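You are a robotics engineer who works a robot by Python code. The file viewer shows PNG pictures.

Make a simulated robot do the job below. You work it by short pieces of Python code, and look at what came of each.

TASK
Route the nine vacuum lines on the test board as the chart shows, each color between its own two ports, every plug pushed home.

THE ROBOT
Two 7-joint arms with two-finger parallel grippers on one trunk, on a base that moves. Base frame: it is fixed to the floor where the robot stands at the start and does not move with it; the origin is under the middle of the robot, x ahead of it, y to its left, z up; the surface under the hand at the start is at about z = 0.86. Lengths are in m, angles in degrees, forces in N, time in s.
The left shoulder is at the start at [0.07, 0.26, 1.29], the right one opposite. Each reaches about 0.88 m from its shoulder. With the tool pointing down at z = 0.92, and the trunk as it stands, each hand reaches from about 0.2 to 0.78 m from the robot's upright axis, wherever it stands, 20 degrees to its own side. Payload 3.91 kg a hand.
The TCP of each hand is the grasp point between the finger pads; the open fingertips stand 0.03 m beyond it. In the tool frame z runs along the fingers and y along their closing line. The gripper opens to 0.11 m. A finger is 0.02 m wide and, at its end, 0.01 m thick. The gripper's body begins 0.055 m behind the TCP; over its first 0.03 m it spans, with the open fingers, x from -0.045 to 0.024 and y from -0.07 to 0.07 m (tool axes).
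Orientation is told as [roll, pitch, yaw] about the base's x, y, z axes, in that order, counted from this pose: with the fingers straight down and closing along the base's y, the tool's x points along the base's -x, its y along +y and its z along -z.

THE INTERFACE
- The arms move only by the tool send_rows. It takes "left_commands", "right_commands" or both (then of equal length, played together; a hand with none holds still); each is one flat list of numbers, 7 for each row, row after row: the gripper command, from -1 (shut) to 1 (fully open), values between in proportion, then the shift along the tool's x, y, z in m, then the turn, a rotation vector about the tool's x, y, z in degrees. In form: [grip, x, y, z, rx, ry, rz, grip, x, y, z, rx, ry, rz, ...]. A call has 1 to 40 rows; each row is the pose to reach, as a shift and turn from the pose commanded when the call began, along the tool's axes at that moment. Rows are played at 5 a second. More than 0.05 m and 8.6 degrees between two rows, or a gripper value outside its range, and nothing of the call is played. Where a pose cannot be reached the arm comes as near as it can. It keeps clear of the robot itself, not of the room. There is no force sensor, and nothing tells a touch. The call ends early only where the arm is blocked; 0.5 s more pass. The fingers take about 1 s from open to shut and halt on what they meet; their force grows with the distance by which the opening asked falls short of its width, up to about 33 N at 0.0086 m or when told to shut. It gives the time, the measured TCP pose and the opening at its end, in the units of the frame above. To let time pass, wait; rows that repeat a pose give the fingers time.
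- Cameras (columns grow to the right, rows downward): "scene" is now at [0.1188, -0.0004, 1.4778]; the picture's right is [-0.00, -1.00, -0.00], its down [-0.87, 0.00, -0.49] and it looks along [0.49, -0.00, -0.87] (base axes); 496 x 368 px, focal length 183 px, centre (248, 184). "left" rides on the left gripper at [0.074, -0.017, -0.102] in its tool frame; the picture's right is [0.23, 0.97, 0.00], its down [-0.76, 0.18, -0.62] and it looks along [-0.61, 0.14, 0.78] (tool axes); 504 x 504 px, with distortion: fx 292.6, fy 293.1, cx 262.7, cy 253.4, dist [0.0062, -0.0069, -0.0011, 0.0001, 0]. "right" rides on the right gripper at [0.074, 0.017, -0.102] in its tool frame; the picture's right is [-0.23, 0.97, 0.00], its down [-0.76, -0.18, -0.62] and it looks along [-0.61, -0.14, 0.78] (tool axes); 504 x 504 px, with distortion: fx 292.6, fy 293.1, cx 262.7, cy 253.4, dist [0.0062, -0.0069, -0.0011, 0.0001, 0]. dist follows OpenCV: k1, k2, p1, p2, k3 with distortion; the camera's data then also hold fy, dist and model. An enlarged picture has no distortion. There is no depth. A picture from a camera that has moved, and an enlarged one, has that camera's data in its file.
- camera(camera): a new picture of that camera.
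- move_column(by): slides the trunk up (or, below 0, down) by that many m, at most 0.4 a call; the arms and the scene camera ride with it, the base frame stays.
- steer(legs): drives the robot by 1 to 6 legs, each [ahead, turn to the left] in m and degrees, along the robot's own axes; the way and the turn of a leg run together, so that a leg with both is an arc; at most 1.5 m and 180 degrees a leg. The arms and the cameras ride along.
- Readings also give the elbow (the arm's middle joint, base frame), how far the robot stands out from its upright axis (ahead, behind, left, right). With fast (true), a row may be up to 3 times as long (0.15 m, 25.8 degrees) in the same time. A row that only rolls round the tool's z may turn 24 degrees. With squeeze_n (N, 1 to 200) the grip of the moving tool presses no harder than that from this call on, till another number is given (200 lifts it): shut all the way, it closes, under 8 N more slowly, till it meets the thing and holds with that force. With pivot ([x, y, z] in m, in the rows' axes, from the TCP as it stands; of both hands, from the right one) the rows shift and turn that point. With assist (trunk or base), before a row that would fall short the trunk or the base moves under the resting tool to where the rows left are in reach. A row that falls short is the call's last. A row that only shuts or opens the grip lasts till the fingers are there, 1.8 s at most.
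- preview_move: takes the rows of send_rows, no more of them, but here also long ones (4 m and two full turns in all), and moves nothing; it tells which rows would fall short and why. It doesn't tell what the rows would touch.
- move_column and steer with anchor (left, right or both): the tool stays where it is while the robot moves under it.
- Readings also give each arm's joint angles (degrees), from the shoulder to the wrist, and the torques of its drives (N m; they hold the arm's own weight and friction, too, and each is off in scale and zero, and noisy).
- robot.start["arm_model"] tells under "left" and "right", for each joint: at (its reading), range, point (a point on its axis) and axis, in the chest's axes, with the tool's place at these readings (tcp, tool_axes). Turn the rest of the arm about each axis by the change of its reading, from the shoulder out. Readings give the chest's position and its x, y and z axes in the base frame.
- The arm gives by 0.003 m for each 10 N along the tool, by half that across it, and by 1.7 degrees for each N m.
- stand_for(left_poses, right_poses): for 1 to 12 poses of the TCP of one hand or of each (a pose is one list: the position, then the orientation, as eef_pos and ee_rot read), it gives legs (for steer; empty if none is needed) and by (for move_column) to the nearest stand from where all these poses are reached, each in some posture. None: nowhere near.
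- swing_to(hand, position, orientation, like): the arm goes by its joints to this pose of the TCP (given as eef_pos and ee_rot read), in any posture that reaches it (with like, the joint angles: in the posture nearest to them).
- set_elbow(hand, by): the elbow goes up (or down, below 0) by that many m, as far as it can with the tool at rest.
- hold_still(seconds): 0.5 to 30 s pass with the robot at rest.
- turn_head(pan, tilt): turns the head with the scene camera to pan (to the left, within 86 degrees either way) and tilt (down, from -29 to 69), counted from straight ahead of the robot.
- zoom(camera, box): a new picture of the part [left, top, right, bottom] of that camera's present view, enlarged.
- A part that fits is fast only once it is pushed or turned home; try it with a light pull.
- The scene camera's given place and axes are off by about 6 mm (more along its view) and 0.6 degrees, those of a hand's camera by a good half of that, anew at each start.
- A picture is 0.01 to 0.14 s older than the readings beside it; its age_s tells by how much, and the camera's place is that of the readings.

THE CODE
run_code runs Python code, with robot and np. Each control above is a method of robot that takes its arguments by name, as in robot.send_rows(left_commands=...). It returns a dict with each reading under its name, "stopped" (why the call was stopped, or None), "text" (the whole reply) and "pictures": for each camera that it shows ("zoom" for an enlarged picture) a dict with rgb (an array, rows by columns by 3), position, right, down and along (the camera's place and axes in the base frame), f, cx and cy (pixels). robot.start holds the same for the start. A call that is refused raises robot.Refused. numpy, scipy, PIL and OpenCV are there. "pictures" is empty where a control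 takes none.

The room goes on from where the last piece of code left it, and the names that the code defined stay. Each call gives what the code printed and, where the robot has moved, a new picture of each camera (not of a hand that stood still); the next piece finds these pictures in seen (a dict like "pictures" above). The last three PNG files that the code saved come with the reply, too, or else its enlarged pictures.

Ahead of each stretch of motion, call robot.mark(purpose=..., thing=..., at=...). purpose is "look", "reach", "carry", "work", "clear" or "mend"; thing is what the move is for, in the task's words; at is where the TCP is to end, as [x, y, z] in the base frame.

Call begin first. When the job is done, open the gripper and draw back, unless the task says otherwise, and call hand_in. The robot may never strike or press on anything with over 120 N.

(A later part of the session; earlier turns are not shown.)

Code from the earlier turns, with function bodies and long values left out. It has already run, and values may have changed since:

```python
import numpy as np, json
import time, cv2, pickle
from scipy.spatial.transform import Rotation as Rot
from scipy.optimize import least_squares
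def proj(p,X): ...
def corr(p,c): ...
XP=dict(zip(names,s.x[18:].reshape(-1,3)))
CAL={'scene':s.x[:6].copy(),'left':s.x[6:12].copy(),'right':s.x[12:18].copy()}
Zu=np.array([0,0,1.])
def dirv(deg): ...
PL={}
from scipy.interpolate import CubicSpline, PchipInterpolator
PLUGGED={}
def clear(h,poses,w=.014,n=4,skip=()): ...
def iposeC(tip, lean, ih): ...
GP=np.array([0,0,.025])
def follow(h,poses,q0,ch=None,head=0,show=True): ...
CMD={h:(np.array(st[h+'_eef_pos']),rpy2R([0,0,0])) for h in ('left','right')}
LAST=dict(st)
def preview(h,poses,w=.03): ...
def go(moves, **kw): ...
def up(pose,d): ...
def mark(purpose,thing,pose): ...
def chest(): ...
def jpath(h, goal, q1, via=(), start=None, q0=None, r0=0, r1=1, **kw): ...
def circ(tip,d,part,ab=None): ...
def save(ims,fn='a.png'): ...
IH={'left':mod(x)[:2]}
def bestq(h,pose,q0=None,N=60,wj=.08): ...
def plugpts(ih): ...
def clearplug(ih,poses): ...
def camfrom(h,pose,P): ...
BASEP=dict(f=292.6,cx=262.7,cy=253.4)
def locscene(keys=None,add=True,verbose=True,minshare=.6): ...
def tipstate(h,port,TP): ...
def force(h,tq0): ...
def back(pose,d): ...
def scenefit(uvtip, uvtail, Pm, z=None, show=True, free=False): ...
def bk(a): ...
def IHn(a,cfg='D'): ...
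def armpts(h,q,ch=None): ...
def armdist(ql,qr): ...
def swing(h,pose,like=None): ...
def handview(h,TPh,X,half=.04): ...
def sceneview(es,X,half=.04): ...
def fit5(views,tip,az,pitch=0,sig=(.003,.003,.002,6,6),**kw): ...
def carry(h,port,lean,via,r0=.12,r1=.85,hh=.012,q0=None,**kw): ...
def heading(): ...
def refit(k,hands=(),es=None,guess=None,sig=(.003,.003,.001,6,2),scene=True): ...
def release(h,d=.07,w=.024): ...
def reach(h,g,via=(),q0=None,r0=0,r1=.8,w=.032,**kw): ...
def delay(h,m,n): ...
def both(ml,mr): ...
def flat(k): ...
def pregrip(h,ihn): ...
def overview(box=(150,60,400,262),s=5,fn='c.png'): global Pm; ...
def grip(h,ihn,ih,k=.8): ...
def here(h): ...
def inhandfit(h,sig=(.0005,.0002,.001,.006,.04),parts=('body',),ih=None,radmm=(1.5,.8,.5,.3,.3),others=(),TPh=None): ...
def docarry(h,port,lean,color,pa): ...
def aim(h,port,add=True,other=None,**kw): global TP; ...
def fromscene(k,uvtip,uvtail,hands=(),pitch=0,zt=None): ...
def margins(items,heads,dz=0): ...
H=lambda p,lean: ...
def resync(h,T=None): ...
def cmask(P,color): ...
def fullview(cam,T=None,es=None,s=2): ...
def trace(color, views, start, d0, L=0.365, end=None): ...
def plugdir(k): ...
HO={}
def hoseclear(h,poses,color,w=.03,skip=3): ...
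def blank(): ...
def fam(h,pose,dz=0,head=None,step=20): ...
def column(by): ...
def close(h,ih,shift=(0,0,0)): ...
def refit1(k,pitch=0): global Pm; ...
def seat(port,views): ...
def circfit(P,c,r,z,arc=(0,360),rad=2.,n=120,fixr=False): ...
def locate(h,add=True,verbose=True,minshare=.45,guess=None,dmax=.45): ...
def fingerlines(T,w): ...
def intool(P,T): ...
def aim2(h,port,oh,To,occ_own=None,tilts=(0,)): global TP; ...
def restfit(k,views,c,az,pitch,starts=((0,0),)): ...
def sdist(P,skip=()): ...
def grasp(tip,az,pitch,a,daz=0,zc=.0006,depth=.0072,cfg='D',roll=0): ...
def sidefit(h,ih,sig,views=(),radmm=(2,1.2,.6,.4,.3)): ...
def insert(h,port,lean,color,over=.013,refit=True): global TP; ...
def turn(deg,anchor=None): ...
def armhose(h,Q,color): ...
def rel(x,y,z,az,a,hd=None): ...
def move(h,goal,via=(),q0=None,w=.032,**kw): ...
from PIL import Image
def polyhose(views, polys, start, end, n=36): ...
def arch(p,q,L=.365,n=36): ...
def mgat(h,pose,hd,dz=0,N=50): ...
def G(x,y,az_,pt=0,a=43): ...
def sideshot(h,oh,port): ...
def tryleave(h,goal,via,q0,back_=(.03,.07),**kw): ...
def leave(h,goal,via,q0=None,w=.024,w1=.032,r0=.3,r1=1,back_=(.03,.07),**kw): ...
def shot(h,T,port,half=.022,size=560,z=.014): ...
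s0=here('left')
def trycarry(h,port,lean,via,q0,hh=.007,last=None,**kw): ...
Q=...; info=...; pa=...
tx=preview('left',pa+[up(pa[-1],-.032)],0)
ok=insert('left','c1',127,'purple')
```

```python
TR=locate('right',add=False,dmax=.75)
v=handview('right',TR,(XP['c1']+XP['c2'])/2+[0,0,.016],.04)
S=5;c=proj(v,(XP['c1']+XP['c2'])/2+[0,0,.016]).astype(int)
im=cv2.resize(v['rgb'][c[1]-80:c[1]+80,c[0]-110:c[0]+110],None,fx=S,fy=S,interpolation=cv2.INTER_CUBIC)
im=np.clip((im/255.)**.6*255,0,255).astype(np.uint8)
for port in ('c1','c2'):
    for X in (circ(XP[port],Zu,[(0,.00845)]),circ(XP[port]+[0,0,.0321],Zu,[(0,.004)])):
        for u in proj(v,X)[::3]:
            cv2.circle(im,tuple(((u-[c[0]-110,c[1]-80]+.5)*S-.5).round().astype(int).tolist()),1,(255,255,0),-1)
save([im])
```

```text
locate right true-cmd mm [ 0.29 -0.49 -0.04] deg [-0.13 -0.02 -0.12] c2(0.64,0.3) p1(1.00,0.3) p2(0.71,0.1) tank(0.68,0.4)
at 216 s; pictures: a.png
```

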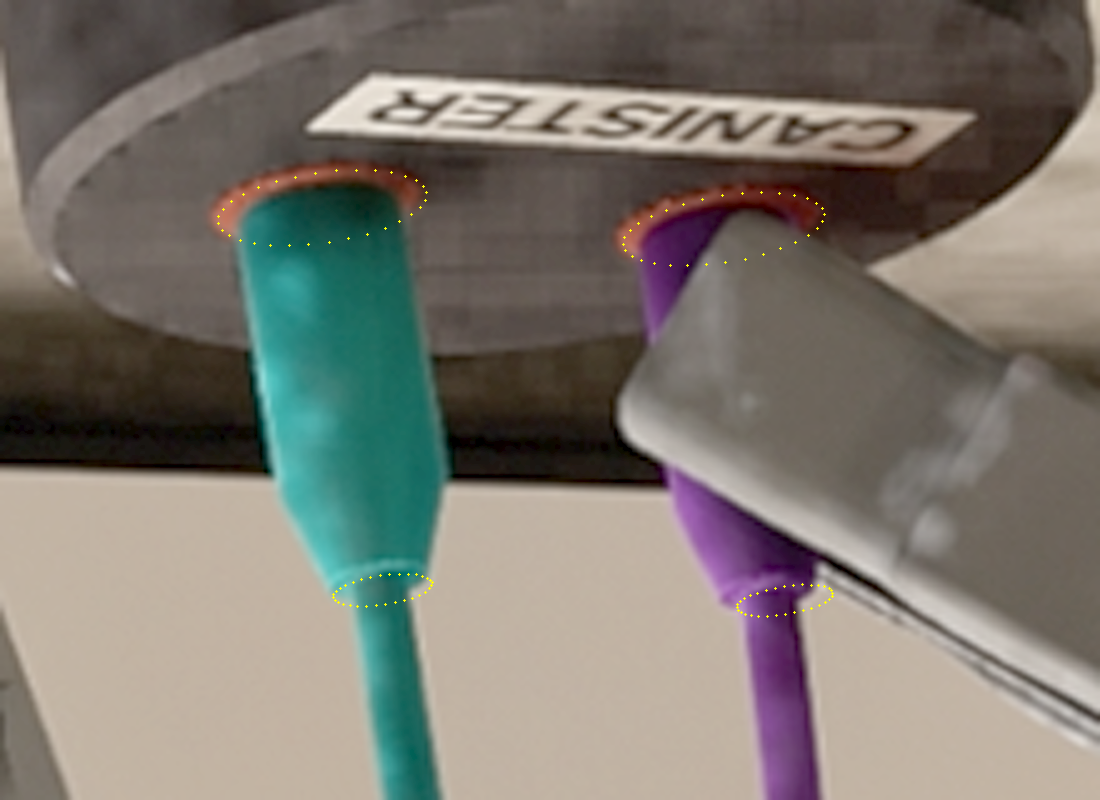

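```python
PLUGGED['c1']='purple'
HO['purple']=arch('c1','p2')
for p in ((.42,.26,1.16,268,42),(.44,.24,1.17,265,35)):
 pk=rel(*p);print(pk[0].round(3))
 for bk,via in (((.03,.07,.12),[[.475,-.165,1.125]]),((.03,.07,.11),[[.49,-.185,1.12]]),((.03,.07,.14),[])):
  for r0,r1 in ((.2,1),(.3,1),(.4,1)):
    r=tryleave('left',pk,via,[80,65,-90,120,-55,20,55],back_=bk,r0=r0,r1=r1);print(bk,via,r0,r1,r[:5],'white',min(hoseclear('left',r[5][1:],'white',.024).values()),'teal',min(hoseclear('left',r[5][1:],'teal',.024).values()),'purple',hoseclear('left',r[5][6:],'purple',.024))
```

```text
[ 0.479 -0.122  1.16 ]
(0.03, 0.07, 0.12) [[0.475, -0.165, 1.125]] 0.2 1 (22, 20, 13, 8, np.float64(0.0)) white 19 teal 9 purple {'finger': -2, 'body': 18, 'cam': 85, 'wrist': 78}
(0.03, 0.07, 0.12) [[0.475, -0.165, 1.125]] 0.3 1 (22, 17, 11, 9, np.float64(0.0)) white 19 teal 9 purple {'finger': -2, 'body': 33, 'cam': 90, 'wrist': 92}
(0.03, 0.07, 0.12) [[0.475, -0.165, 1.125]] 0.4 1 (23, 14, 10, 9, np.float64(0.0)) white 19 teal 9 purple {'finger': -2, 'body': 48, 'cam': 98, 'wrist': 107}
(0.03, 0.07, 0.11) [[0.49, -0.185, 1.12]] 0.2 1 (22, 21, 11, 9, np.float64(0.0)) white 19 teal 9 purple {'finger': -2, 'body': 19, 'cam': 85, 'wrist': 79}
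(0.03, 0.07, 0.11) [[0.49, -0.185, 1.12]] 0.3 1 (22, 18, 10, 9, np.float64(0.0)) white 19 teal 9 purple {'finger': -1, 'body': 33, 'cam': 91, 'wrist': 93}
(0.03, 0.07, 0.11) [[0.49, -0.185, 1.12]] 0.4 1 (23, 14, 9, 10, np.float64(0.0)) white 19 teal 9 purple {'finger': -1, 'body': 49, 'cam': 99, 'wrist': 108}
(0.03, 0.07, 0.14) [] 0.2 1 (22, 22, 21, 8, np.float64(0.0)) white 19 teal 9 purple {'finger': -1, 'body': 13, 'cam': 83, 'wrist': 73}
(0.03, 0.07, 0.14) [] 0.3 1 (22, 20, 9, 9, np.float64(0.0)) white 19 teal 9 purple {'finger': -2, 'body': 27, 'cam': 87, 'wrist': 87}
(0.03, 0.07, 0.14) [] 0.4 1 (23, 17, 9, 8, np.float64(0.0)) white 19 teal 9 purple {'finger': -2, 'body': 41, 'cam': 93, 'wrist': 100}
[ 0.478 -0.15   1.17 ]
(0.03, 0.07, 0.12) [[0.475, -0.165, 1.125]] 0.2 1 (21, 21, 13, 9, np.float64(0.0)) white 19 teal 9 purple {'finger': -1, 'body': 19, 'cam': 86, 'wrist': 78}
(0.03, 0.07, 0.12) [[0.475, -0.165, 1.125]] 0.3 1 (22, 19, 11, 9, np.float64(0.0)) white 19 teal 9 purple {'finger': -2, 'body': 30, 'cam': 88, 'wrist': 89}
(0.03, 0.07, 0.12) [[0.475, -0.165, 1.125]] 0.4 1 (22, 15, 10, 9, np.float64(0.0)) white 19 teal 9 purple {'finger': -1, 'body': 46, 'cam': 97, 'wrist': 105}
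(0.03, 0.07, 0.11) [[0.49, -0.185, 1.12]] 0.2 1 (21, 23, 10, 9, np.float64(0.0)) white 19 teal 9 purple {'finger': -2, 'body': 18, 'cam': 86, 'wrist': 78}
(0.03, 0.07, 0.11) [[0.49, -0.185, 1.12]] 0.3 1 (22, 20, 9, 9, np.float64(0.0)) white 19 teal 9 purple {'finger': -2, 'body': 29, 'cam': 87, 'wrist': 88}
(0.03, 0.07, 0.11) [[0.49, -0.185, 1.12]] 0.4 1 (22, 16, 8, 10, np.float64(0.0)) white 19 teal 9 purple {'finger': -1, 'body': 45, 'cam': 97, 'wrist': 105}
(0.03, 0.07, 0.14) [] 0.2 1 (21, 23, 19, 9, np.float64(0.0)) white 19 teal 9 purple {'finger': -2, 'body': 15, 'cam': 85, 'wrist': 75}
(0.03, 0.07, 0.14) [] 0.3 1 (22, 21, 9, 8, np.float64(0.0)) white 19 teal 9 purple {'finger': -2, 'body': 27, 'cam': 86, 'wrist': 86}
(0.03, 0.07, 0.14) [] 0.4 1 (22, 17, 8, 9, np.float64(0.0)) white 19 teal 9 purple {'finger': -2, 'body': 42, 'cam': 94, 'wrist': 101}
at 216 s; pictures: none, as the robot has not moved
```

```python
pk=rel(.42,.25,1.17,267,40)
ml=leave('left',pk,[[.478,-.168,1.125]],q0=[80,65,-90,120,-55,20,55],back_=(.03,.07,.12),r0=.3,r1=1,w=.022)
mark('clear','purple line plug in canister',pk);go({'left':ml[:2]})
overview((60,80,370,256),4)
```

```text
leave left 24 margin 21 [ 86.  65. -89. 123. -55.  19.  60.] every row is in reach
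  follow left: n 24, max err 0.0000, min margin 18@12, max step 9, end [ 82  65 -83 123 -57  19  60] elbow [0.6  0.22 1.38]
  finger-plug_c1 39mm@0, finger-can 43mm@0, finger-plug_c2 59mm@0, finger-plug_sen 59mm@0
left t 220.9 pos [ 0.4708 -0.1295  1.17  ] err mm [-0.6 -0.5 -0. ] deg [ 0.25 -0.18 -0.09] open 0.031 q [ 89  65 -93 123 -53  19  60] chest z 1.4001 stopped None
at 221 s; pictures: scene, left, c.png
```

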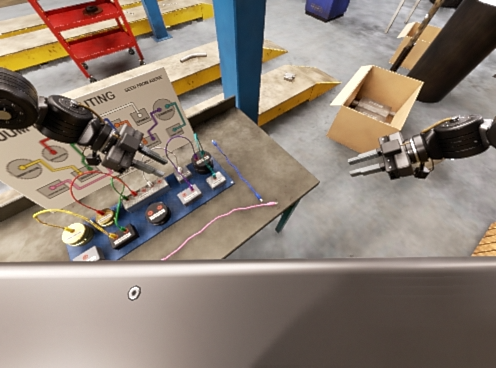

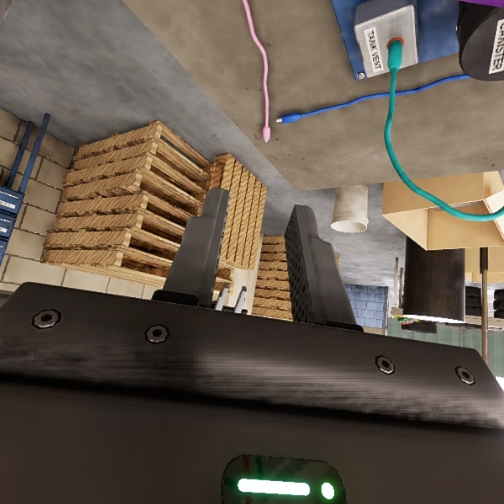

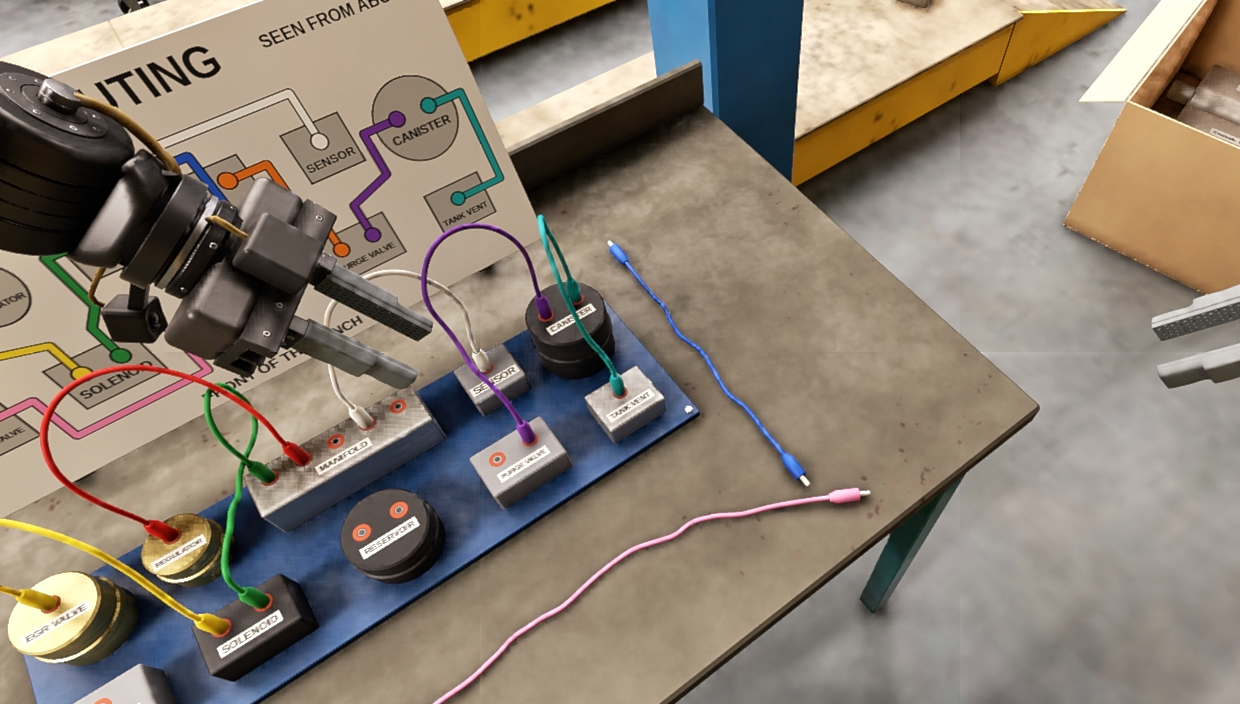

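```python
es=locscene(add=False,verbose=False);TL=locate('left',add=False,dmax=.75)
V=[fullview('scene',es=es),fullview('right',TR)]
HO['purple']=trace('purple',V,XP['p2']+[0,0,.034],Zu,end=XP['c1']+[0,0,.034]);print(HO['purple'][::3].round(3))
HO['teal']=trace('teal',V,XP['tank']+[0,0,.034],Zu,end=XP['c2']+[0,0,.034])
def rotp(p,deg):
    Q=Rot.from_euler('z',deg,degrees=True).as_matrix();return Q@p[0],Q@p[1]
for h in ('left','right'):
    ps=[rotp(CMD[h],a) for a in np.arange(0,45,2.)]
    print(h,ps[-1][0].round(3),clear(h,ps,.032),{c:min(hoseclear(h,ps,c,.032).values()) for c in ('purple','teal','white','red','yellow','green')})
Image.fromarray(V[1]['rgb']).save('b.png')
```

```text
locate left true-cmd mm [-0.63  0.61 -0.13] deg [ 0.07  0.06 -0.04] tank(0.68,0.2)
trace purple cost 492.3
[[ 0.49  -0.19   0.94 ]
 [ 0.489 -0.19   0.97 ]
 [ 0.485 -0.187  1.   ]
 [ 0.474 -0.182  1.027]
 [ 0.455 -0.177  1.05 ]
 [ 0.436 -0.175  1.073]
 [ 0.448 -0.171  1.094]
 [ 0.474 -0.174  1.082]
 [ 0.497 -0.179  1.063]
 [ 0.519 -0.184  1.043]
 [ 0.544 -0.189  1.027]
 [ 0.564 -0.193  1.006]
 [ 0.584 -0.197  0.983]]
trace teal cost 76.3
left [0.429 0.235 1.17 ] finger-plug_p2 202mm@0, finger-plug_s2 202mm@14, finger-plug_s1 205mm@15, wrist-chart 209mm@0 {'purple': 52, 'teal': 140, 'white': 113, 'red': 95, 'yellow': 107, 'green': 149}
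right [ 0.407 -0.345  1.16 ] finger-plug_tank 203mm@22, finger-plug_c2 204mm@22, finger-can 210mm@22, finger-plug_c1 212mm@22 {'purple': 156, 'teal': 97, 'white': 226, 'red': 346, 'yellow': 477, 'green': 459}
at 221 s; pictures: b.png
```

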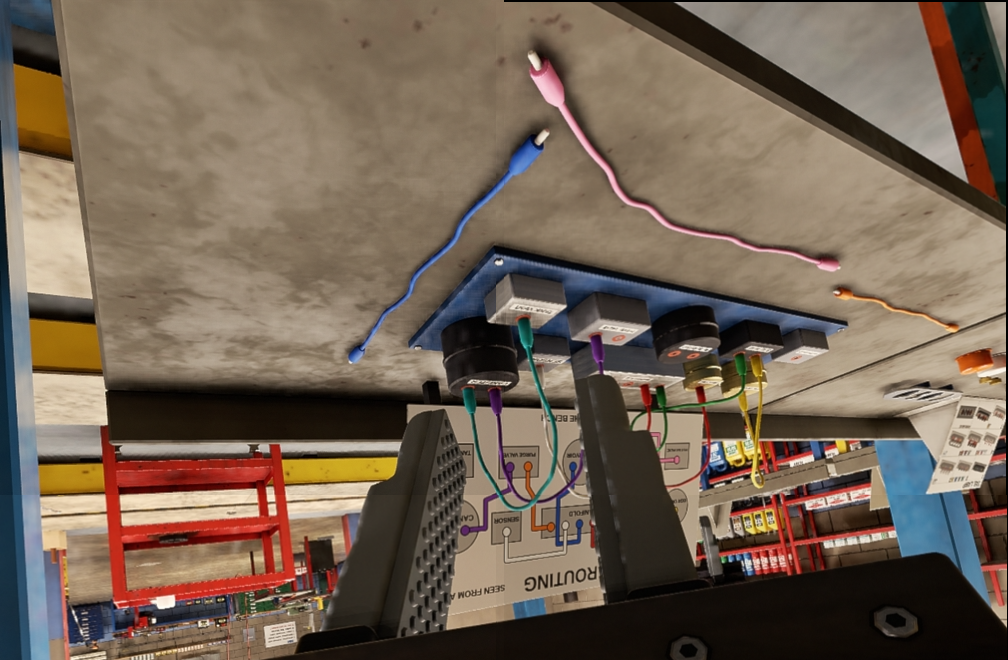

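```python
t,az=PL['orangeR'];g,ihn=grasp(t,az,0,43)
mark('reach','orange line right plug',g);turn(44)
resync('left');resync('right')
TL=locate('left',add=False,dmax=.75);TR=locate('right',add=False,dmax=.75)
overview((80,90,390,266),4)
i1=refit1('orangeR');save([i1] if not isinstance(i1,list) else i1)
```

```text
left t 223.5 pos [0.4281 0.2335 1.1708] err mm [-0.8 -0.1  0.8] deg [ 0.41  0.04 -0.16] open 0.031 q [ 89  65 -93 123 -53  19  60] chest z 1.3998 stopped None
right t 223.5 pos [ 0.4061 -0.3461  1.1606] err mm [-0.8  0.1  0.3] deg [-0.03 -0.14 -0.13] open 0.0323 q [ 63  78 -67 120 -53  21  56] chest z 1.3998 stopped None
[-0.0025, -0.0006, -2.3] [0.0008, -0.0011, 1.3998] -2.09 None
resync left [-1.1  0.1 -0.2]
resync right [-0.4  0.2 -0.3]
locate left true-cmd mm [-0.31 -0.09 -0.41] deg [ 0.23 -0.02 -0.15] reg(0.71,0.4) m1(0.68,0.3) m3(1.00,0.5) m4(0.69,0.2) m5(1.00,0.3) sen(0.69,0.1) c1(0.67,0.1) s1(0.68,0.2) s2(0.68,0.2) r1(1.00,0.1) r2(1.00,0.3) p1(1.00,0.3) p2(0.68,0.1) tank(0.68,0.3)
locate right true-cmd mm [ 0.02  0.81 -0.7 ] deg [ 0.   -0.18 -0.07] reg(0.53,0.0) m1(0.46,0.1) m2(0.68,0.2) m4(0.56,0.1) m5(1.00,0.4) sen(0.71,0.2) c1(0.68,0.2) c2(0.69,0.2) heat(1.00,0.2) s2(0.69,0.2) r1(1.00,0.1) r2(1.00,0.4) p1(0.71,0.4) p2(0.67,0.2)
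orangeR [0.4152 0.1523 0.867 ] -100.3 moved mm [0.2 0.2 0.4]
at 223 s; pictures: scene, right, left, c.png, a.png
```

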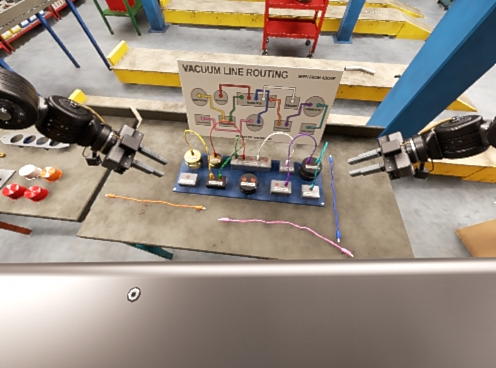

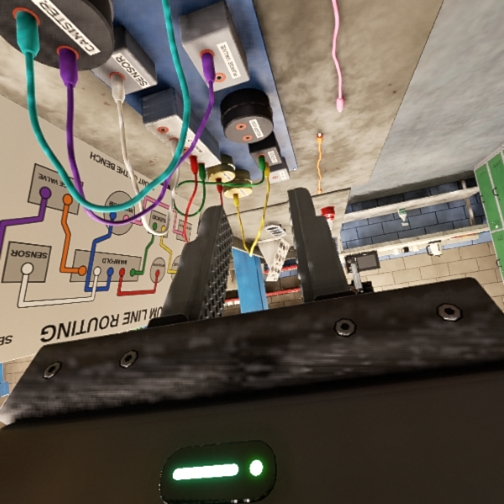

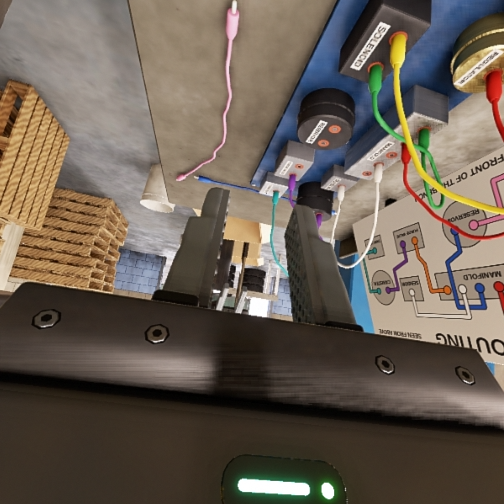

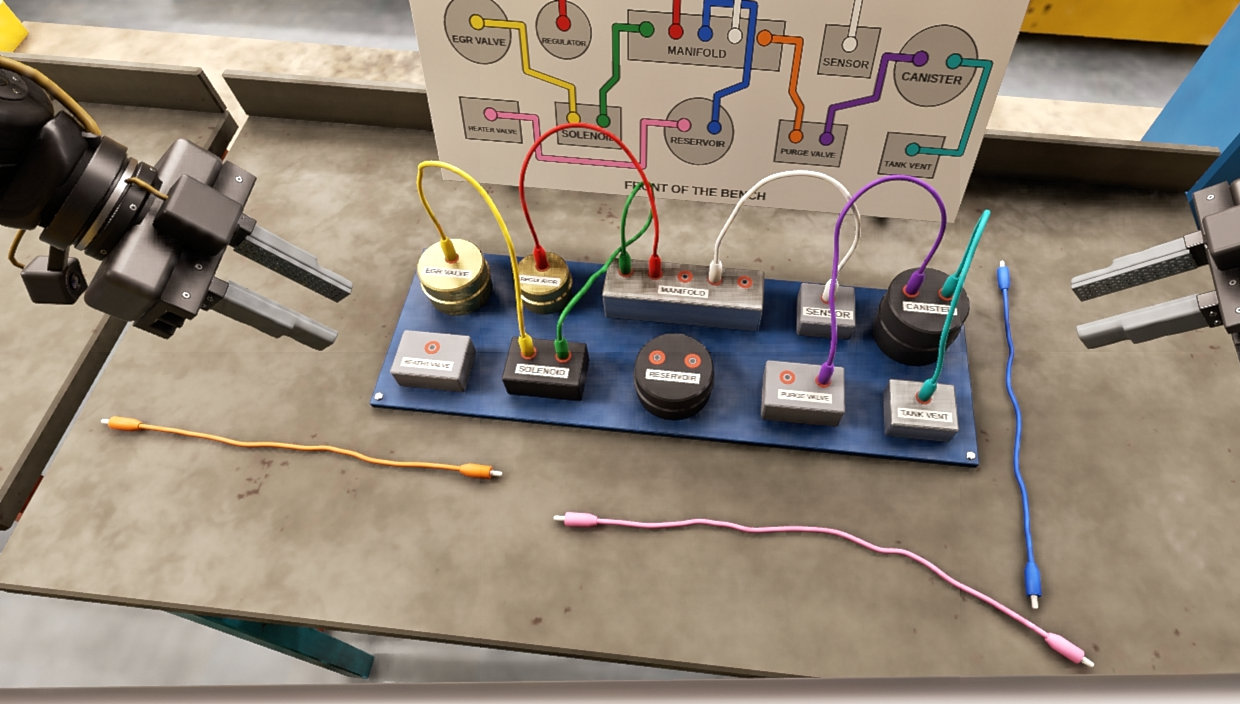

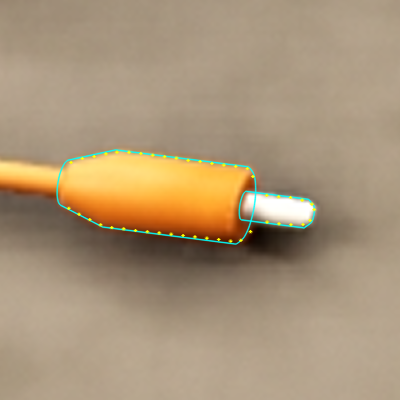

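```python
ims=[]
for port in ('c1','c2','p2','sen','m4'):
    ims+=seat(port,[handview('right',TR,XP[port]+[0,0,.015],.025)])
save(ims)
es=locscene(add=False,verbose=False)
V=[fullview('scene',es=es),fullview('right',TR),fullview('left',TL)]
HO['purple']=trace('purple',V[:2],XP['p2']+[0,0,.034],Zu,end=XP['c1']+[0,0,.034]);print(HO['purple'][::3].round(3))
HO['teal']=trace('teal',V[:2],XP['c2']+[0,0,.034],Zu,end=XP['tank']+[0,0,.034])
out=[]
for v in V[:2]:
    im=v['rgb'].copy()
    for c in ('purple','teal','white','red','green','yellow'):
        for u in proj(v,HO[c]): cv2.circle(im,tuple(int(x) for x in u),1,(0,255,255),-1)
    out.append(im)
save([out[0][150:560,300:900],out[1][100:510,0:600]],'b.png')
```

```text
c1 depth mm 12.4 +- 0.21 tilt [-0.2  1.2]
c2 depth mm 12.37 +- 0.2 tilt [ 0.3 -0.1]
p2 depth mm 11.02 +- 0.29 tilt [-0.6  0.3]
sen depth mm 12.25 +- 0.27 tilt [-0.5  0.7]
m4 depth mm 11.67 +- 0.19 tilt [ 0.3 -0.2]
trace purple cost 41.5
[[ 0.49  -0.19   0.94 ]
 [ 0.499 -0.189  0.968]
 [ 0.518 -0.188  0.991]
 [ 0.54  -0.188  1.011]
 [ 0.563 -0.19   1.031]
 [ 0.581 -0.191  1.054]
 [ 0.598 -0.209  1.071]
 [ 0.605 -0.235  1.083]
 [ 0.603 -0.264  1.08 ]
 [ 0.59  -0.286  1.065]
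 [ 0.583 -0.296  1.038]
 [ 0.58  -0.296  1.009]
 [ 0.578 -0.293  0.979]]
trace teal cost 20.4
at 223 s; pictures: a.png, b.png
```

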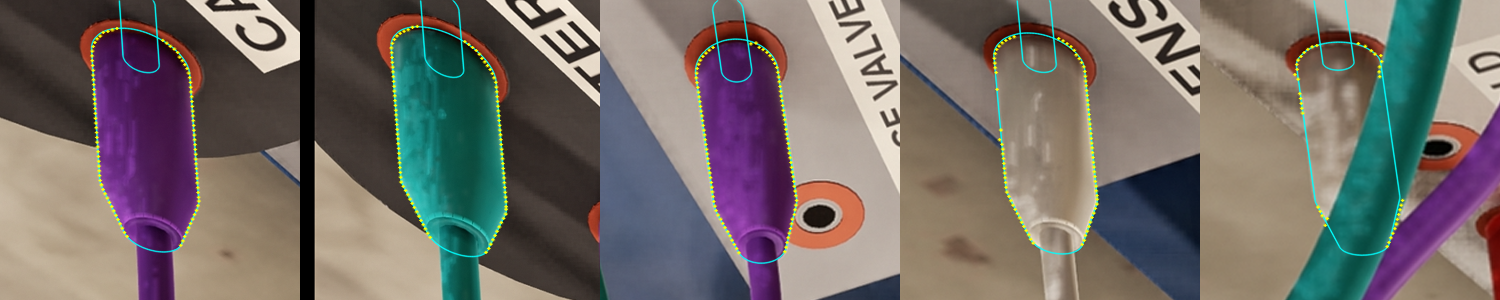

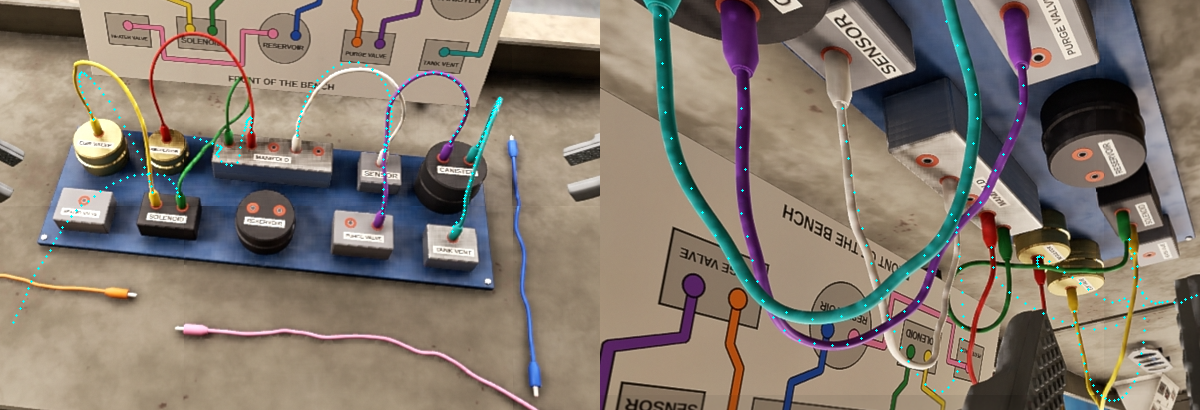

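```python
def closeup(h,T,port,half=.02,size=600):
    v=handview(h,T,XP[port]+[0,0,.014],half)
    c=proj(v,XP[port]+[0,0,.014]);dep=(XP[port]-v['position'])@v['along'];r=half*v['f']/dep;k=size/(2*r)
    M=np.array([[k,0,size/2-k*c[0]],[0,k,size/2-k*c[1]]]);im=cv2.warpAffine(v['rgb'],M,(size,size),flags=cv2.INTER_CUBIC)
    im=np.clip((im/255.)**.7*255,0,255).astype(np.uint8)
    for X,col in ((circ(XP[port],Zu,[(0,.00845)]),(255,255,0)),(circ(XP[port],Zu,[(0,.00677)]),(0,255,255)),(circ(XP[port]+[0,0,.0321],Zu,[(0,.004)]),(255,255,0))):
        for u in proj(v,X)[::3]: cv2.circle(im,tuple((M@np.r_[u,1]).round().astype(int).tolist()),1,col,-1)
    return im
save([closeup('right',TR,p,size=520) for p in ('p2','sen','c1')])
```

```text
at 223 s; pictures: a.png
```

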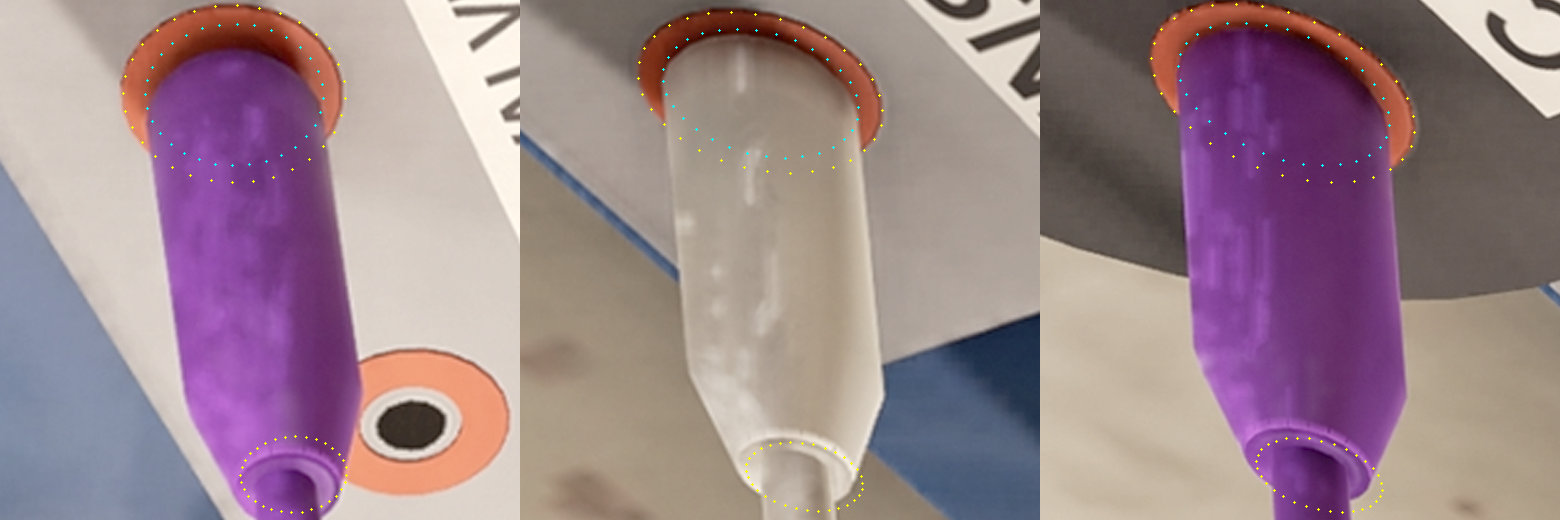

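```python
def inview(h,T,port):
    Pc=corr(camfrom(h,T,BASEP),CAL[h]);X=XP[port]+[0,0,.014];u=proj(Pc,X)
    return (X-Pc['position'])@Pc['along']>0 and 10<u[0]<494 and 10<u[1]<290,u.round(),np.linalg.norm(X-Pc['position']).round(2)
for p in PLUGGED: print(p,inview('left',TL,p),inview('right',TR,p))
save([closeup('left',TL,p,size=390) for p in ('s1','s2','reg','m1')],'a.png')
save([closeup('left',TL,p,size=390) for p in ('m2','m4','p2','tank')],'b.png')
save([closeup('right',TR,p,size=390) for p in ('m2','m4','c2','egr')],'d.png')
```

```text
m2 (np.True_, array([406., 153.]), np.float64(0.51)) (np.True_, array([194., 165.]), np.float64(0.58))
reg (np.True_, array([493.,  87.]), np.float64(0.43)) (np.True_, array([219., 185.]), np.float64(0.69))
s2 (np.True_, array([374.,  80.]), np.float64(0.4)) (np.True_, array([262., 163.]), np.float64(0.63))
m1 (np.True_, array([423., 140.]), np.float64(0.48)) (np.True_, array([202., 171.]), np.float64(0.61))
s1 (np.True_, array([397.,  52.]), np.float64(0.38)) (np.True_, array([266., 169.]), np.float64(0.67))
egr (np.False_, array([631., -10.]), np.float64(0.38)) (np.True_, array([236., 199.]), np.float64(0.78))
tank (np.True_, array([275., 197.]), np.float64(0.71)) (np.False_, array([160., -38.]), np.float64(0.33))
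c2 (np.True_, array([312., 224.]), np.float64(0.74)) (np.True_, array([27., 34.]), np.float64(0.34))
m4 (np.True_, array([378., 173.]), np.float64(0.55)) (np.True_, array([176., 149.]), np.float64(0.52))
sen (np.True_, array([341., 193.]), np.float64(0.66)) (np.True_, array([119.,  89.]), np.float64(0.44))
p2 (np.True_, array([292., 182.]), np.float64(0.62)) (np.True_, array([209.,  67.]), np.float64(0.4))
c1 (np.True_, array([319., 220.]), np.float64(0.71)) (np.True_, array([69., 68.]), np.float64(0.36))
at 223 s; pictures: a.png, b.png, d.png
```

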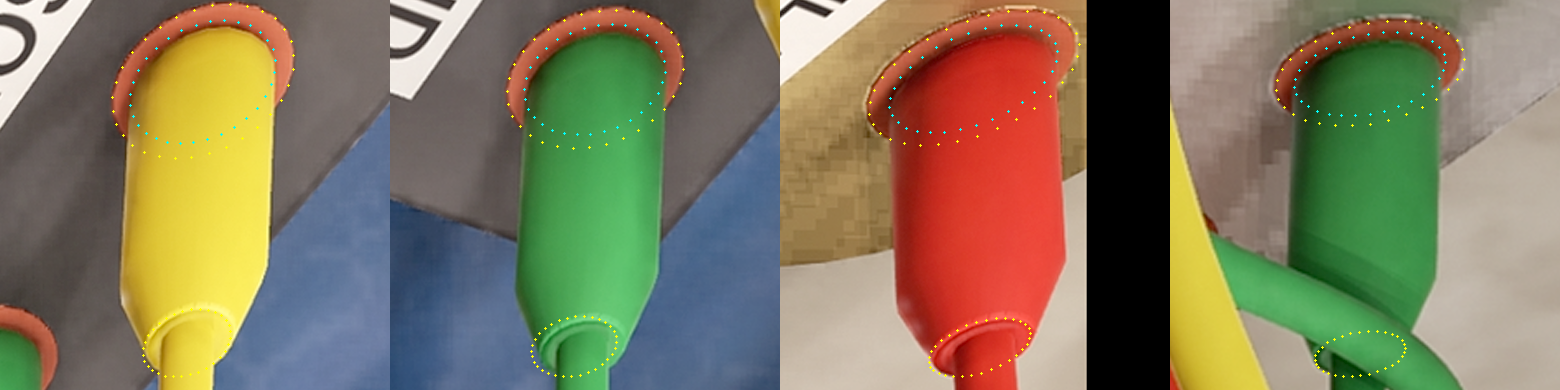

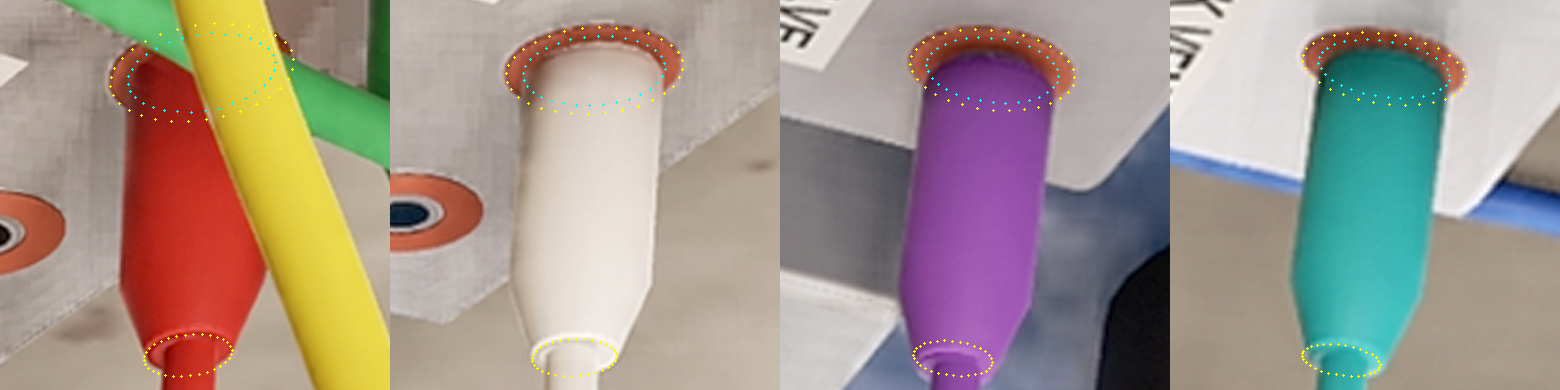

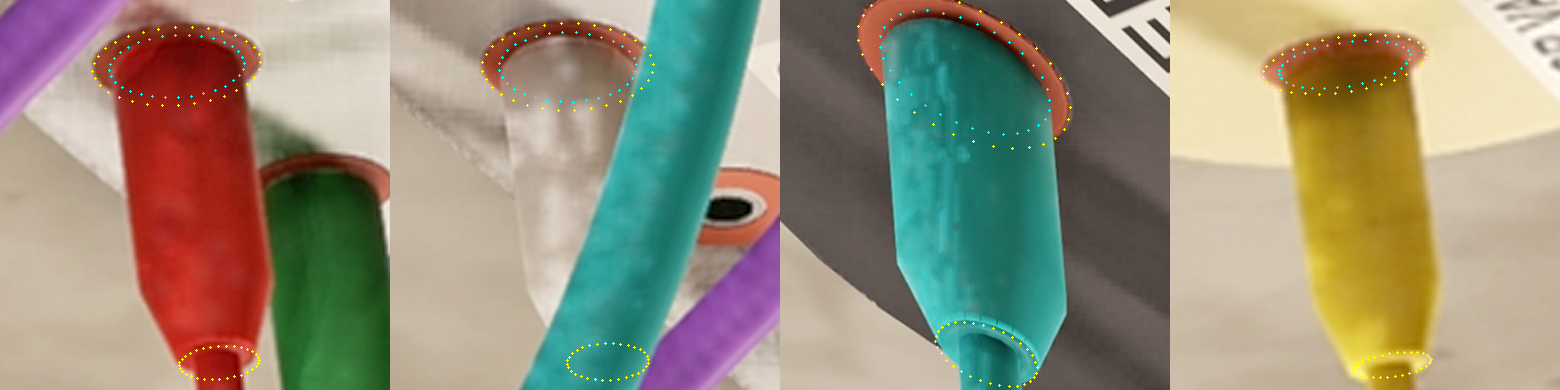

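```python
HO['white']=polyhose([V[0],V[1]],[[proj(V[0],x) for x in HO['white'][::4]],[proj(V[1],x) for x in HO['white'][::4]]],XP['sen']+[0,0,.034],XP['m4']+[0,0,.034]) if False else HO['white']
HO['red']=trace('red',[V[0],V[2]],XP['reg']+[0,0,.034],Zu,end=XP['m2']+[0,0,.034])
HO['yellow']=trace('yellow',[V[0],V[1]],XP['s1']+[0,0,.034],Zu,end=XP['egr']+[0,0,.034])
HO['green']=trace('green',V,XP['s2']+[0,0,.034],Zu,end=XP['m1']+[0,0,.034])
t,az=PL['orangeR'];g,ihn=grasp(t,az,0,43)
m=reach('left',g,via=[],q0=[50,25,-90,105,-40,-15,45],r1=.8)
print({c:(min(hoseclear('left',m[0],c,.032).values()),armhose('left',m[2],c)) for c in ('yellow','green')})
s0=g[0]+g[1]@GP
def simcarry(h,g,ihn,qg,port,lean,via,q0,hh=.007,last=None,**kw):
    ip=iposeC(XP[port]+[0,0,hh],lean,ihn);q1,mg=bestq(h,ip,q0=q0);f=ip[0]+ip[1]@GP
    pa=jpath(h,ip,q1,via=[np.array(v) for v in via]+[f+(np.array([0,0,.03])+.004*dirv(lean) if last is None else last)],start=g,q0=qg,**kw)
    o=follow(h,pa,qg,chest()[0],heading(),show=False)
    return pa,[x[0] for x in o],(len(pa),round(min(x[2] for x in o)),int(np.argmin([x[2] for x in o])),round(max(np.abs(np.diff([x[0] for x in o],axis=0)).max(1))),round(float(max(x[1] for x in o)),4))
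for lean in (163,171):
 for vi,via in enumerate(([[.40,.06,.97],[.45,-.06,1.0],[.55,-.105,.995]],[[.41,.06,.97],[.47,-.05,1.0],[.56,-.10,.995]])):
  for r0,r1 in ((.15,.85),(.3,.9),(.45,.92)):
    pa,Q,info=simcarry('left',g,ihn,m[2][-1],'m5',lean,[s0+[-.003,-.01,.05]]+via,[60,0,-90,75,-40,-60,-40],r0=r0,r1=r1)
    print(lean,vi,r0,r1,info,Q[-1].round(),{c:min(hoseclear('left',pa,c,.014).values()) for c in ('white','purple','green','red','yellow')},min(armhose('left',Q,c) for c in ('yellow','red','green')))
```

```text
trace red cost 106.5
trace yellow cost 1761.4
trace green cost 289.5
reach left 12 margin 42 [ 48.  47. -86.  89. -42.  12.  24.] every row is in reach
  follow left: n 12, max err 0.0000, min margin 21@0, max step 5, end [ 50  47 -91  90 -39  13  25] elbow [0.31 0.5  1.22]
  finger-table 47mm@8, finger-board 55mm@8, finger-heat 58mm@8, body-heat 64mm@8 | finger-table 1mm@0, body-heat 28mm@0, finger-board 35mm@0, cam-table 38mm@0
{'yellow': (75, 155), 'green': (135, 205)}
163 0 0.15 0.85 (23, 20, 21, 12, 0.0) [  65.   -3. -103.   72.  -29.  -56.  -58.] {'white': 10, 'purple': 28, 'green': 97, 'red': 68, 'yellow': -1} -55
163 0 0.3 0.9 (24, 20, 22, 11, 0.0) [  65.   -3. -103.   72.  -29.  -56.  -58.] {'white': 10, 'purple': 28, 'green': 97, 'red': 68, 'yellow': -1} -44
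163 0 0.45 0.92 (27, 20, 25, 9, 0.0) [  64.   -2. -102.   72.  -29.  -56.  -59.] {'white': 10, 'purple': 28, 'green': 91, 'red': 68, 'yellow': -1} -11
163 1 0.15 0.85 (23, 20, 21, 11, 0.0) [  64.   -2. -102.   72.  -29.  -56.  -59.] {'white': 10, 'purple': 28, 'green': 97, 'red': 68, 'yellow': -1} -53
163 1 0.3 0.9 (24, 20, 22, 11, 0.0) [  64.   -2. -103.   72.  -29.  -56.  -59.] {'white': 10, 'purple': 28, 'green': 93, 'red': 68, 'yellow': -1} -31
163 1 0.45 0.92 (26, 21, 24, 9, 0.0) [  64.   -2. -102.   73.  -28.  -57.  -60.] {'white': 10, 'purple': 28, 'green': 81, 'red': 68, 'yellow': -2} 0
171 0 0.15 0.85 (22, 14, 18, 16, 0.0) [  66.   -8. -105.   67.  -40.  -58.  -42.] {'white': 13, 'purple': 20, 'green': 109, 'red': 77, 'yellow': -1} -57
171 0 0.3 0.9 (24, 15, 21, 12, 0.0) [  65.   -7. -103.   68.  -38.  -60.  -46.] {'white': 13, 'purple': 20, 'green': 100, 'red': 77, 'yellow': 0} -46
171 0 0.45 0.92 (26, 16, 23, 10, 0.0) [  64.   -7. -102.   68.  -37.  -60.  -47.] {'white': 13, 'purple': 20, 'green': 91, 'red': 77, 'yellow': -1} -11
171 1 0.15 0.85 (22, 15, 19, 14, 0.0) [  65.   -7. -103.   68.  -38.  -59.  -45.] {'white': 13, 'purple': 20, 'green': 109, 'red': 77, 'yellow': -1} -55
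171 1 0.3 0.9 (24, 15, 21, 12, 0.0) [  65.   -7. -102.   68.  -38.  -60.  -46.] {'white': 13, 'purple': 20, 'green': 93, 'red': 77, 'yellow': -1} -33
171 1 0.45 0.92 (26, 16, 23, 9, 0.0) [  64.   -7. -101.   68.  -37.  -61.  -49.] {'white': 13, 'purple': 20, 'green': 82, 'red': 77, 'yellow': -1} 0
at 223 s; pictures: scene
```

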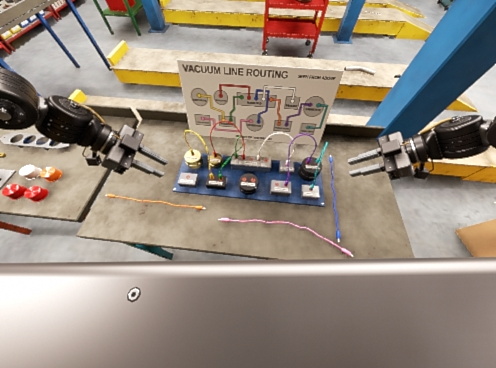

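```python
Image.fromarray(V[0]['rgb'][130:430,330:830]).resize((1000,600),Image.BICUBIC).save('a.png')
Image.fromarray(V[1]['rgb'][100:560,150:650]).resize((1000,920),Image.BICUBIC).save('b.png')
Image.fromarray(V[2]['rgb'][60:560,508:1008]).resize((1000,1000),Image.BICUBIC).save('d.png')
```

```text
at 223 s; pictures: a.png, b.png, d.png
```

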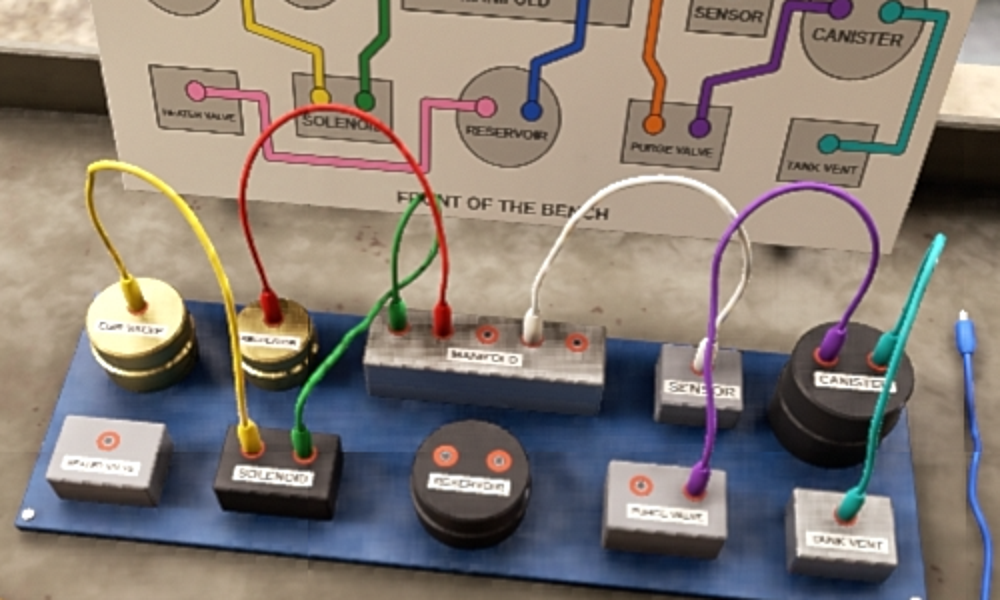

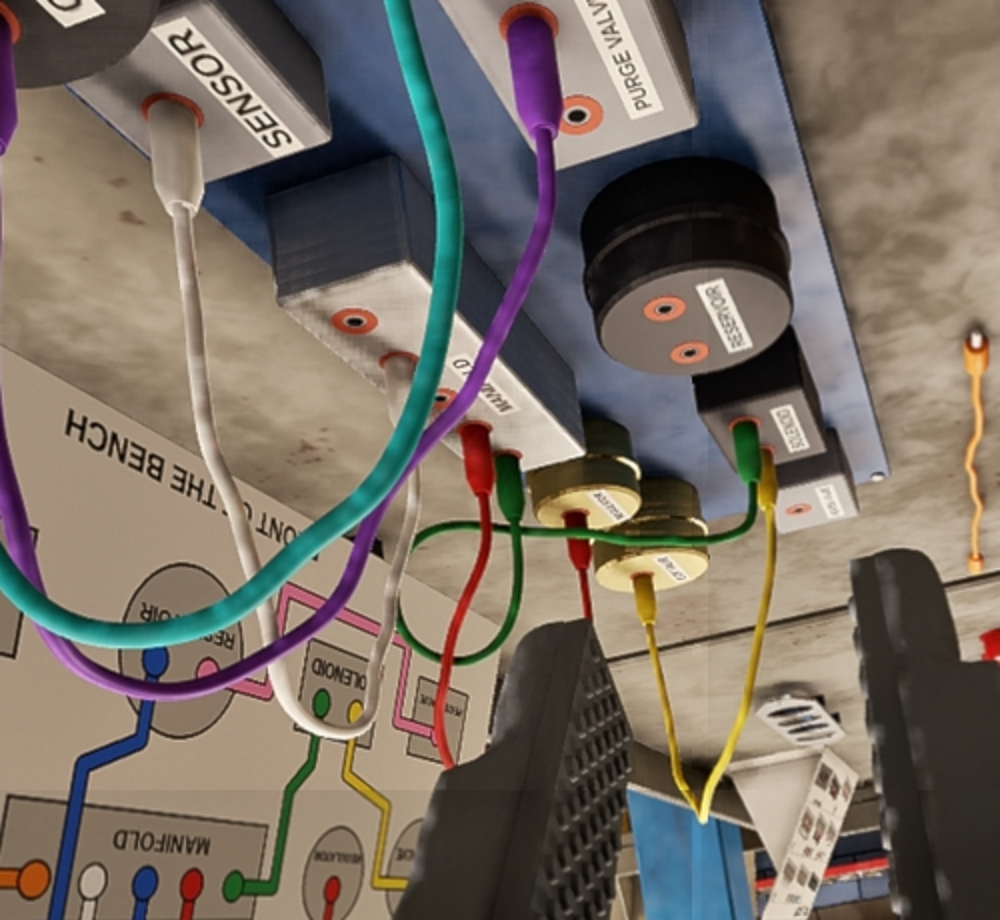

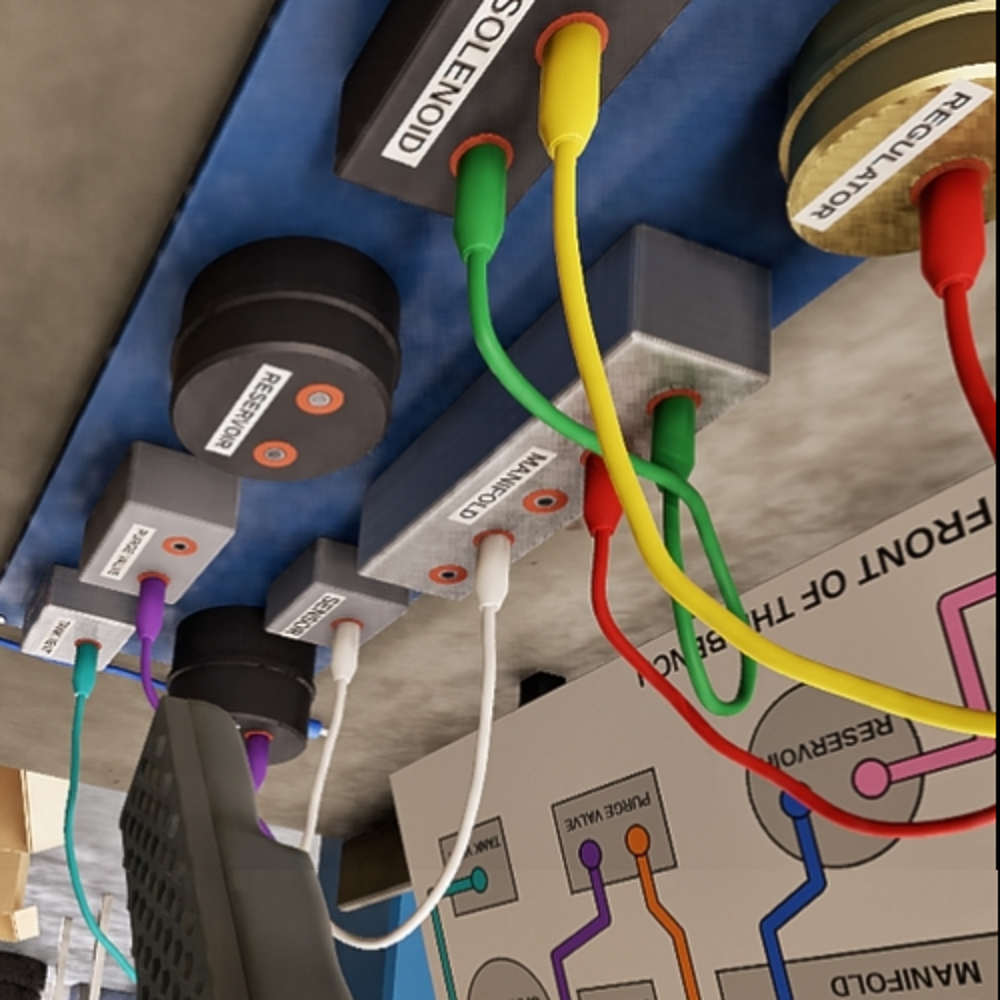

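```python
def polyhose(views,polys,p,q,n=36):
    from scipy.spatial import cKDTree
    X0=arch(p,q,n=n);start,end=X0[0],X0[-1];Ts=[]
    for pl in polys:
        pl=np.array(pl,float);L=np.r_[0,np.cumsum(np.linalg.norm(np.diff(pl,axis=0),axis=1))];Ts.append(PchipInterpolator(L,pl)(np.linspace(0,L[-1],1500)))
    tr=[cKDTree(x) for x in Ts]
    def rs(x):
        X=np.vstack([start,x.reshape(-1,3),end]);r=[]
        for v,T_,k in zip(views,Ts,tr):
            uv=proj(v,X);dd,i=k.query(uv);dep=(X-v['position'])@v['along'];w=dep/v['f']*1000
            r.append(((uv-T_[i])*w[:,None]).ravel())
        seg=np.linalg.norm(np.diff(X,axis=0),axis=1)
        return np.concatenate(r+[(np.diff(X,2,axis=0)*500).ravel(),(seg-seg.mean())*2000])
    so=least_squares(rs,X0[1:-1].ravel(),x_scale=.01,max_nfev=80);X=np.vstack([start,so.x.reshape(-1,3),end])
    print('polyhose cost',round(so.cost,1),'len',np.linalg.norm(np.diff(X,axis=0),axis=1).sum().round(3),'top',X[X[:,2].argmax()].round(3));return X
A=lambda L:np.array(L)/2+[330,130];B=lambda L:np.array(L)/2+[150,100]
HO['yellow']=polyhose(V[:2],[A([(245,425),(238,360),(228,295),(205,240),(170,195),(130,168),(103,163),(90,175),(92,215),(112,255),(128,282)]),B([(770,505),(768,570),(755,650),(738,730),(712,790),(703,820),(682,780),(668,710),(655,655),(648,622)])],'s1','egr')
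HO['white']=polyhose(V[:2],[A([(708,340),(725,310),(745,272),(742,230),(715,193),(665,178),(615,190),(575,222),(550,262),(535,295),(533,312)]),B([(180,208),(190,300),(205,420),(235,510),(262,600),(278,680),(305,722),(340,735),(370,710),(382,630),(405,550),(414,490),(405,425)])],'sen','m4')
for lean in (160,166,171):
    pa,Q,info=simcarry('left',g,ihn,m[2][-1],'m5',lean,[s0+[-.003,-.01,.05],[.40,.06,.97],[.45,-.06,1.0],[.55,-.105,.995]],[60,0,-90,75,-40,-60,-40],r0=.25,r1=.88)
    print(lean,info,Q[-1].round(),{c:min(hoseclear('left',pa+[up(pa[-1],-.019)],c,.014).values()) for c in ('white','purple','green','red','yellow')},min(armhose('left',Q,c) for c in ('yellow','red','green')),clear('left',[up(pa[-1],-.019)],.022))
print({c:(min(hoseclear('left',m[0],c,.032).values()),armhose('left',m[2],c)) for c in ('yellow','green')})
```

```text
polyhose cost 30.5 len 0.377 top [0.625 0.168 1.094]
polyhose cost 14.5 len 0.354 top [ 0.613 -0.163  1.084]
160 (24, 22, 22, 11, 0.0) [  64.   -1. -103.   74.  -26.  -54.  -63.] {'white': 10, 'purple': 31, 'green': 88, 'red': 56, 'yellow': 83} 126 finger-plug_m4 2mm@0, finger-man 3mm@0, body-res 38mm@0, body-purge 50mm@0
166 (24, 18, 21, 12, 0.0) [  65.   -4. -103.   71.  -32.  -58.  -54.] {'white': 12, 'purple': 25, 'green': 97, 'red': 63, 'yellow': 84} 139 finger-man 3mm@0, finger-plug_m4 5mm@0, body-res 38mm@0, body-purge 48mm@0
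171 (23, 15, 20, 13, 0.0) [  65.   -7. -103.   68.  -38.  -59.  -45.] {'white': 12, 'purple': 20, 'green': 103, 'red': 69, 'yellow': 83} 140 finger-man 3mm@0, finger-plug_m4 6mm@0, body-res 38mm@0, body-purge 48mm@0
{'yellow': (102, 169), 'green': (135, 205)}
at 223 s; pictures: none, as the robot has not moved
```

```python
mark('reach','orange line right plug',g);go({'left':m[:2]})
ih,im=pregrip('left',ihn);print(ihn,ih);save([im])
```

```text
left t 226.3 pos [0.423  0.1959 0.888 ] err mm [ 0.1  1.3 -1.6] deg [0.32 0.09 0.12] open 0.031 q [  58   46 -104   90  -30   15   30] chest z 1.4003 stopped None
inhand change axial,y,e2 [ 2.53 -0.01 -0.49] tilt [-0.16 -0.12] sd [0.25 0.03 0.08] [0.08 0.15]
(array([-1.59875040e-02,  1.35475214e-18,  4.58449211e-02]), array([-7.31353702e-01,  1.69706014e-17,  6.81998360e-01])) (array([-1.74646871e-02, -8.19240940e-05,  4.79761884e-02]), array([-0.72986555, -0.00278869,  0.68358503]))
at 226 s; pictures: scene, left, a.png
```

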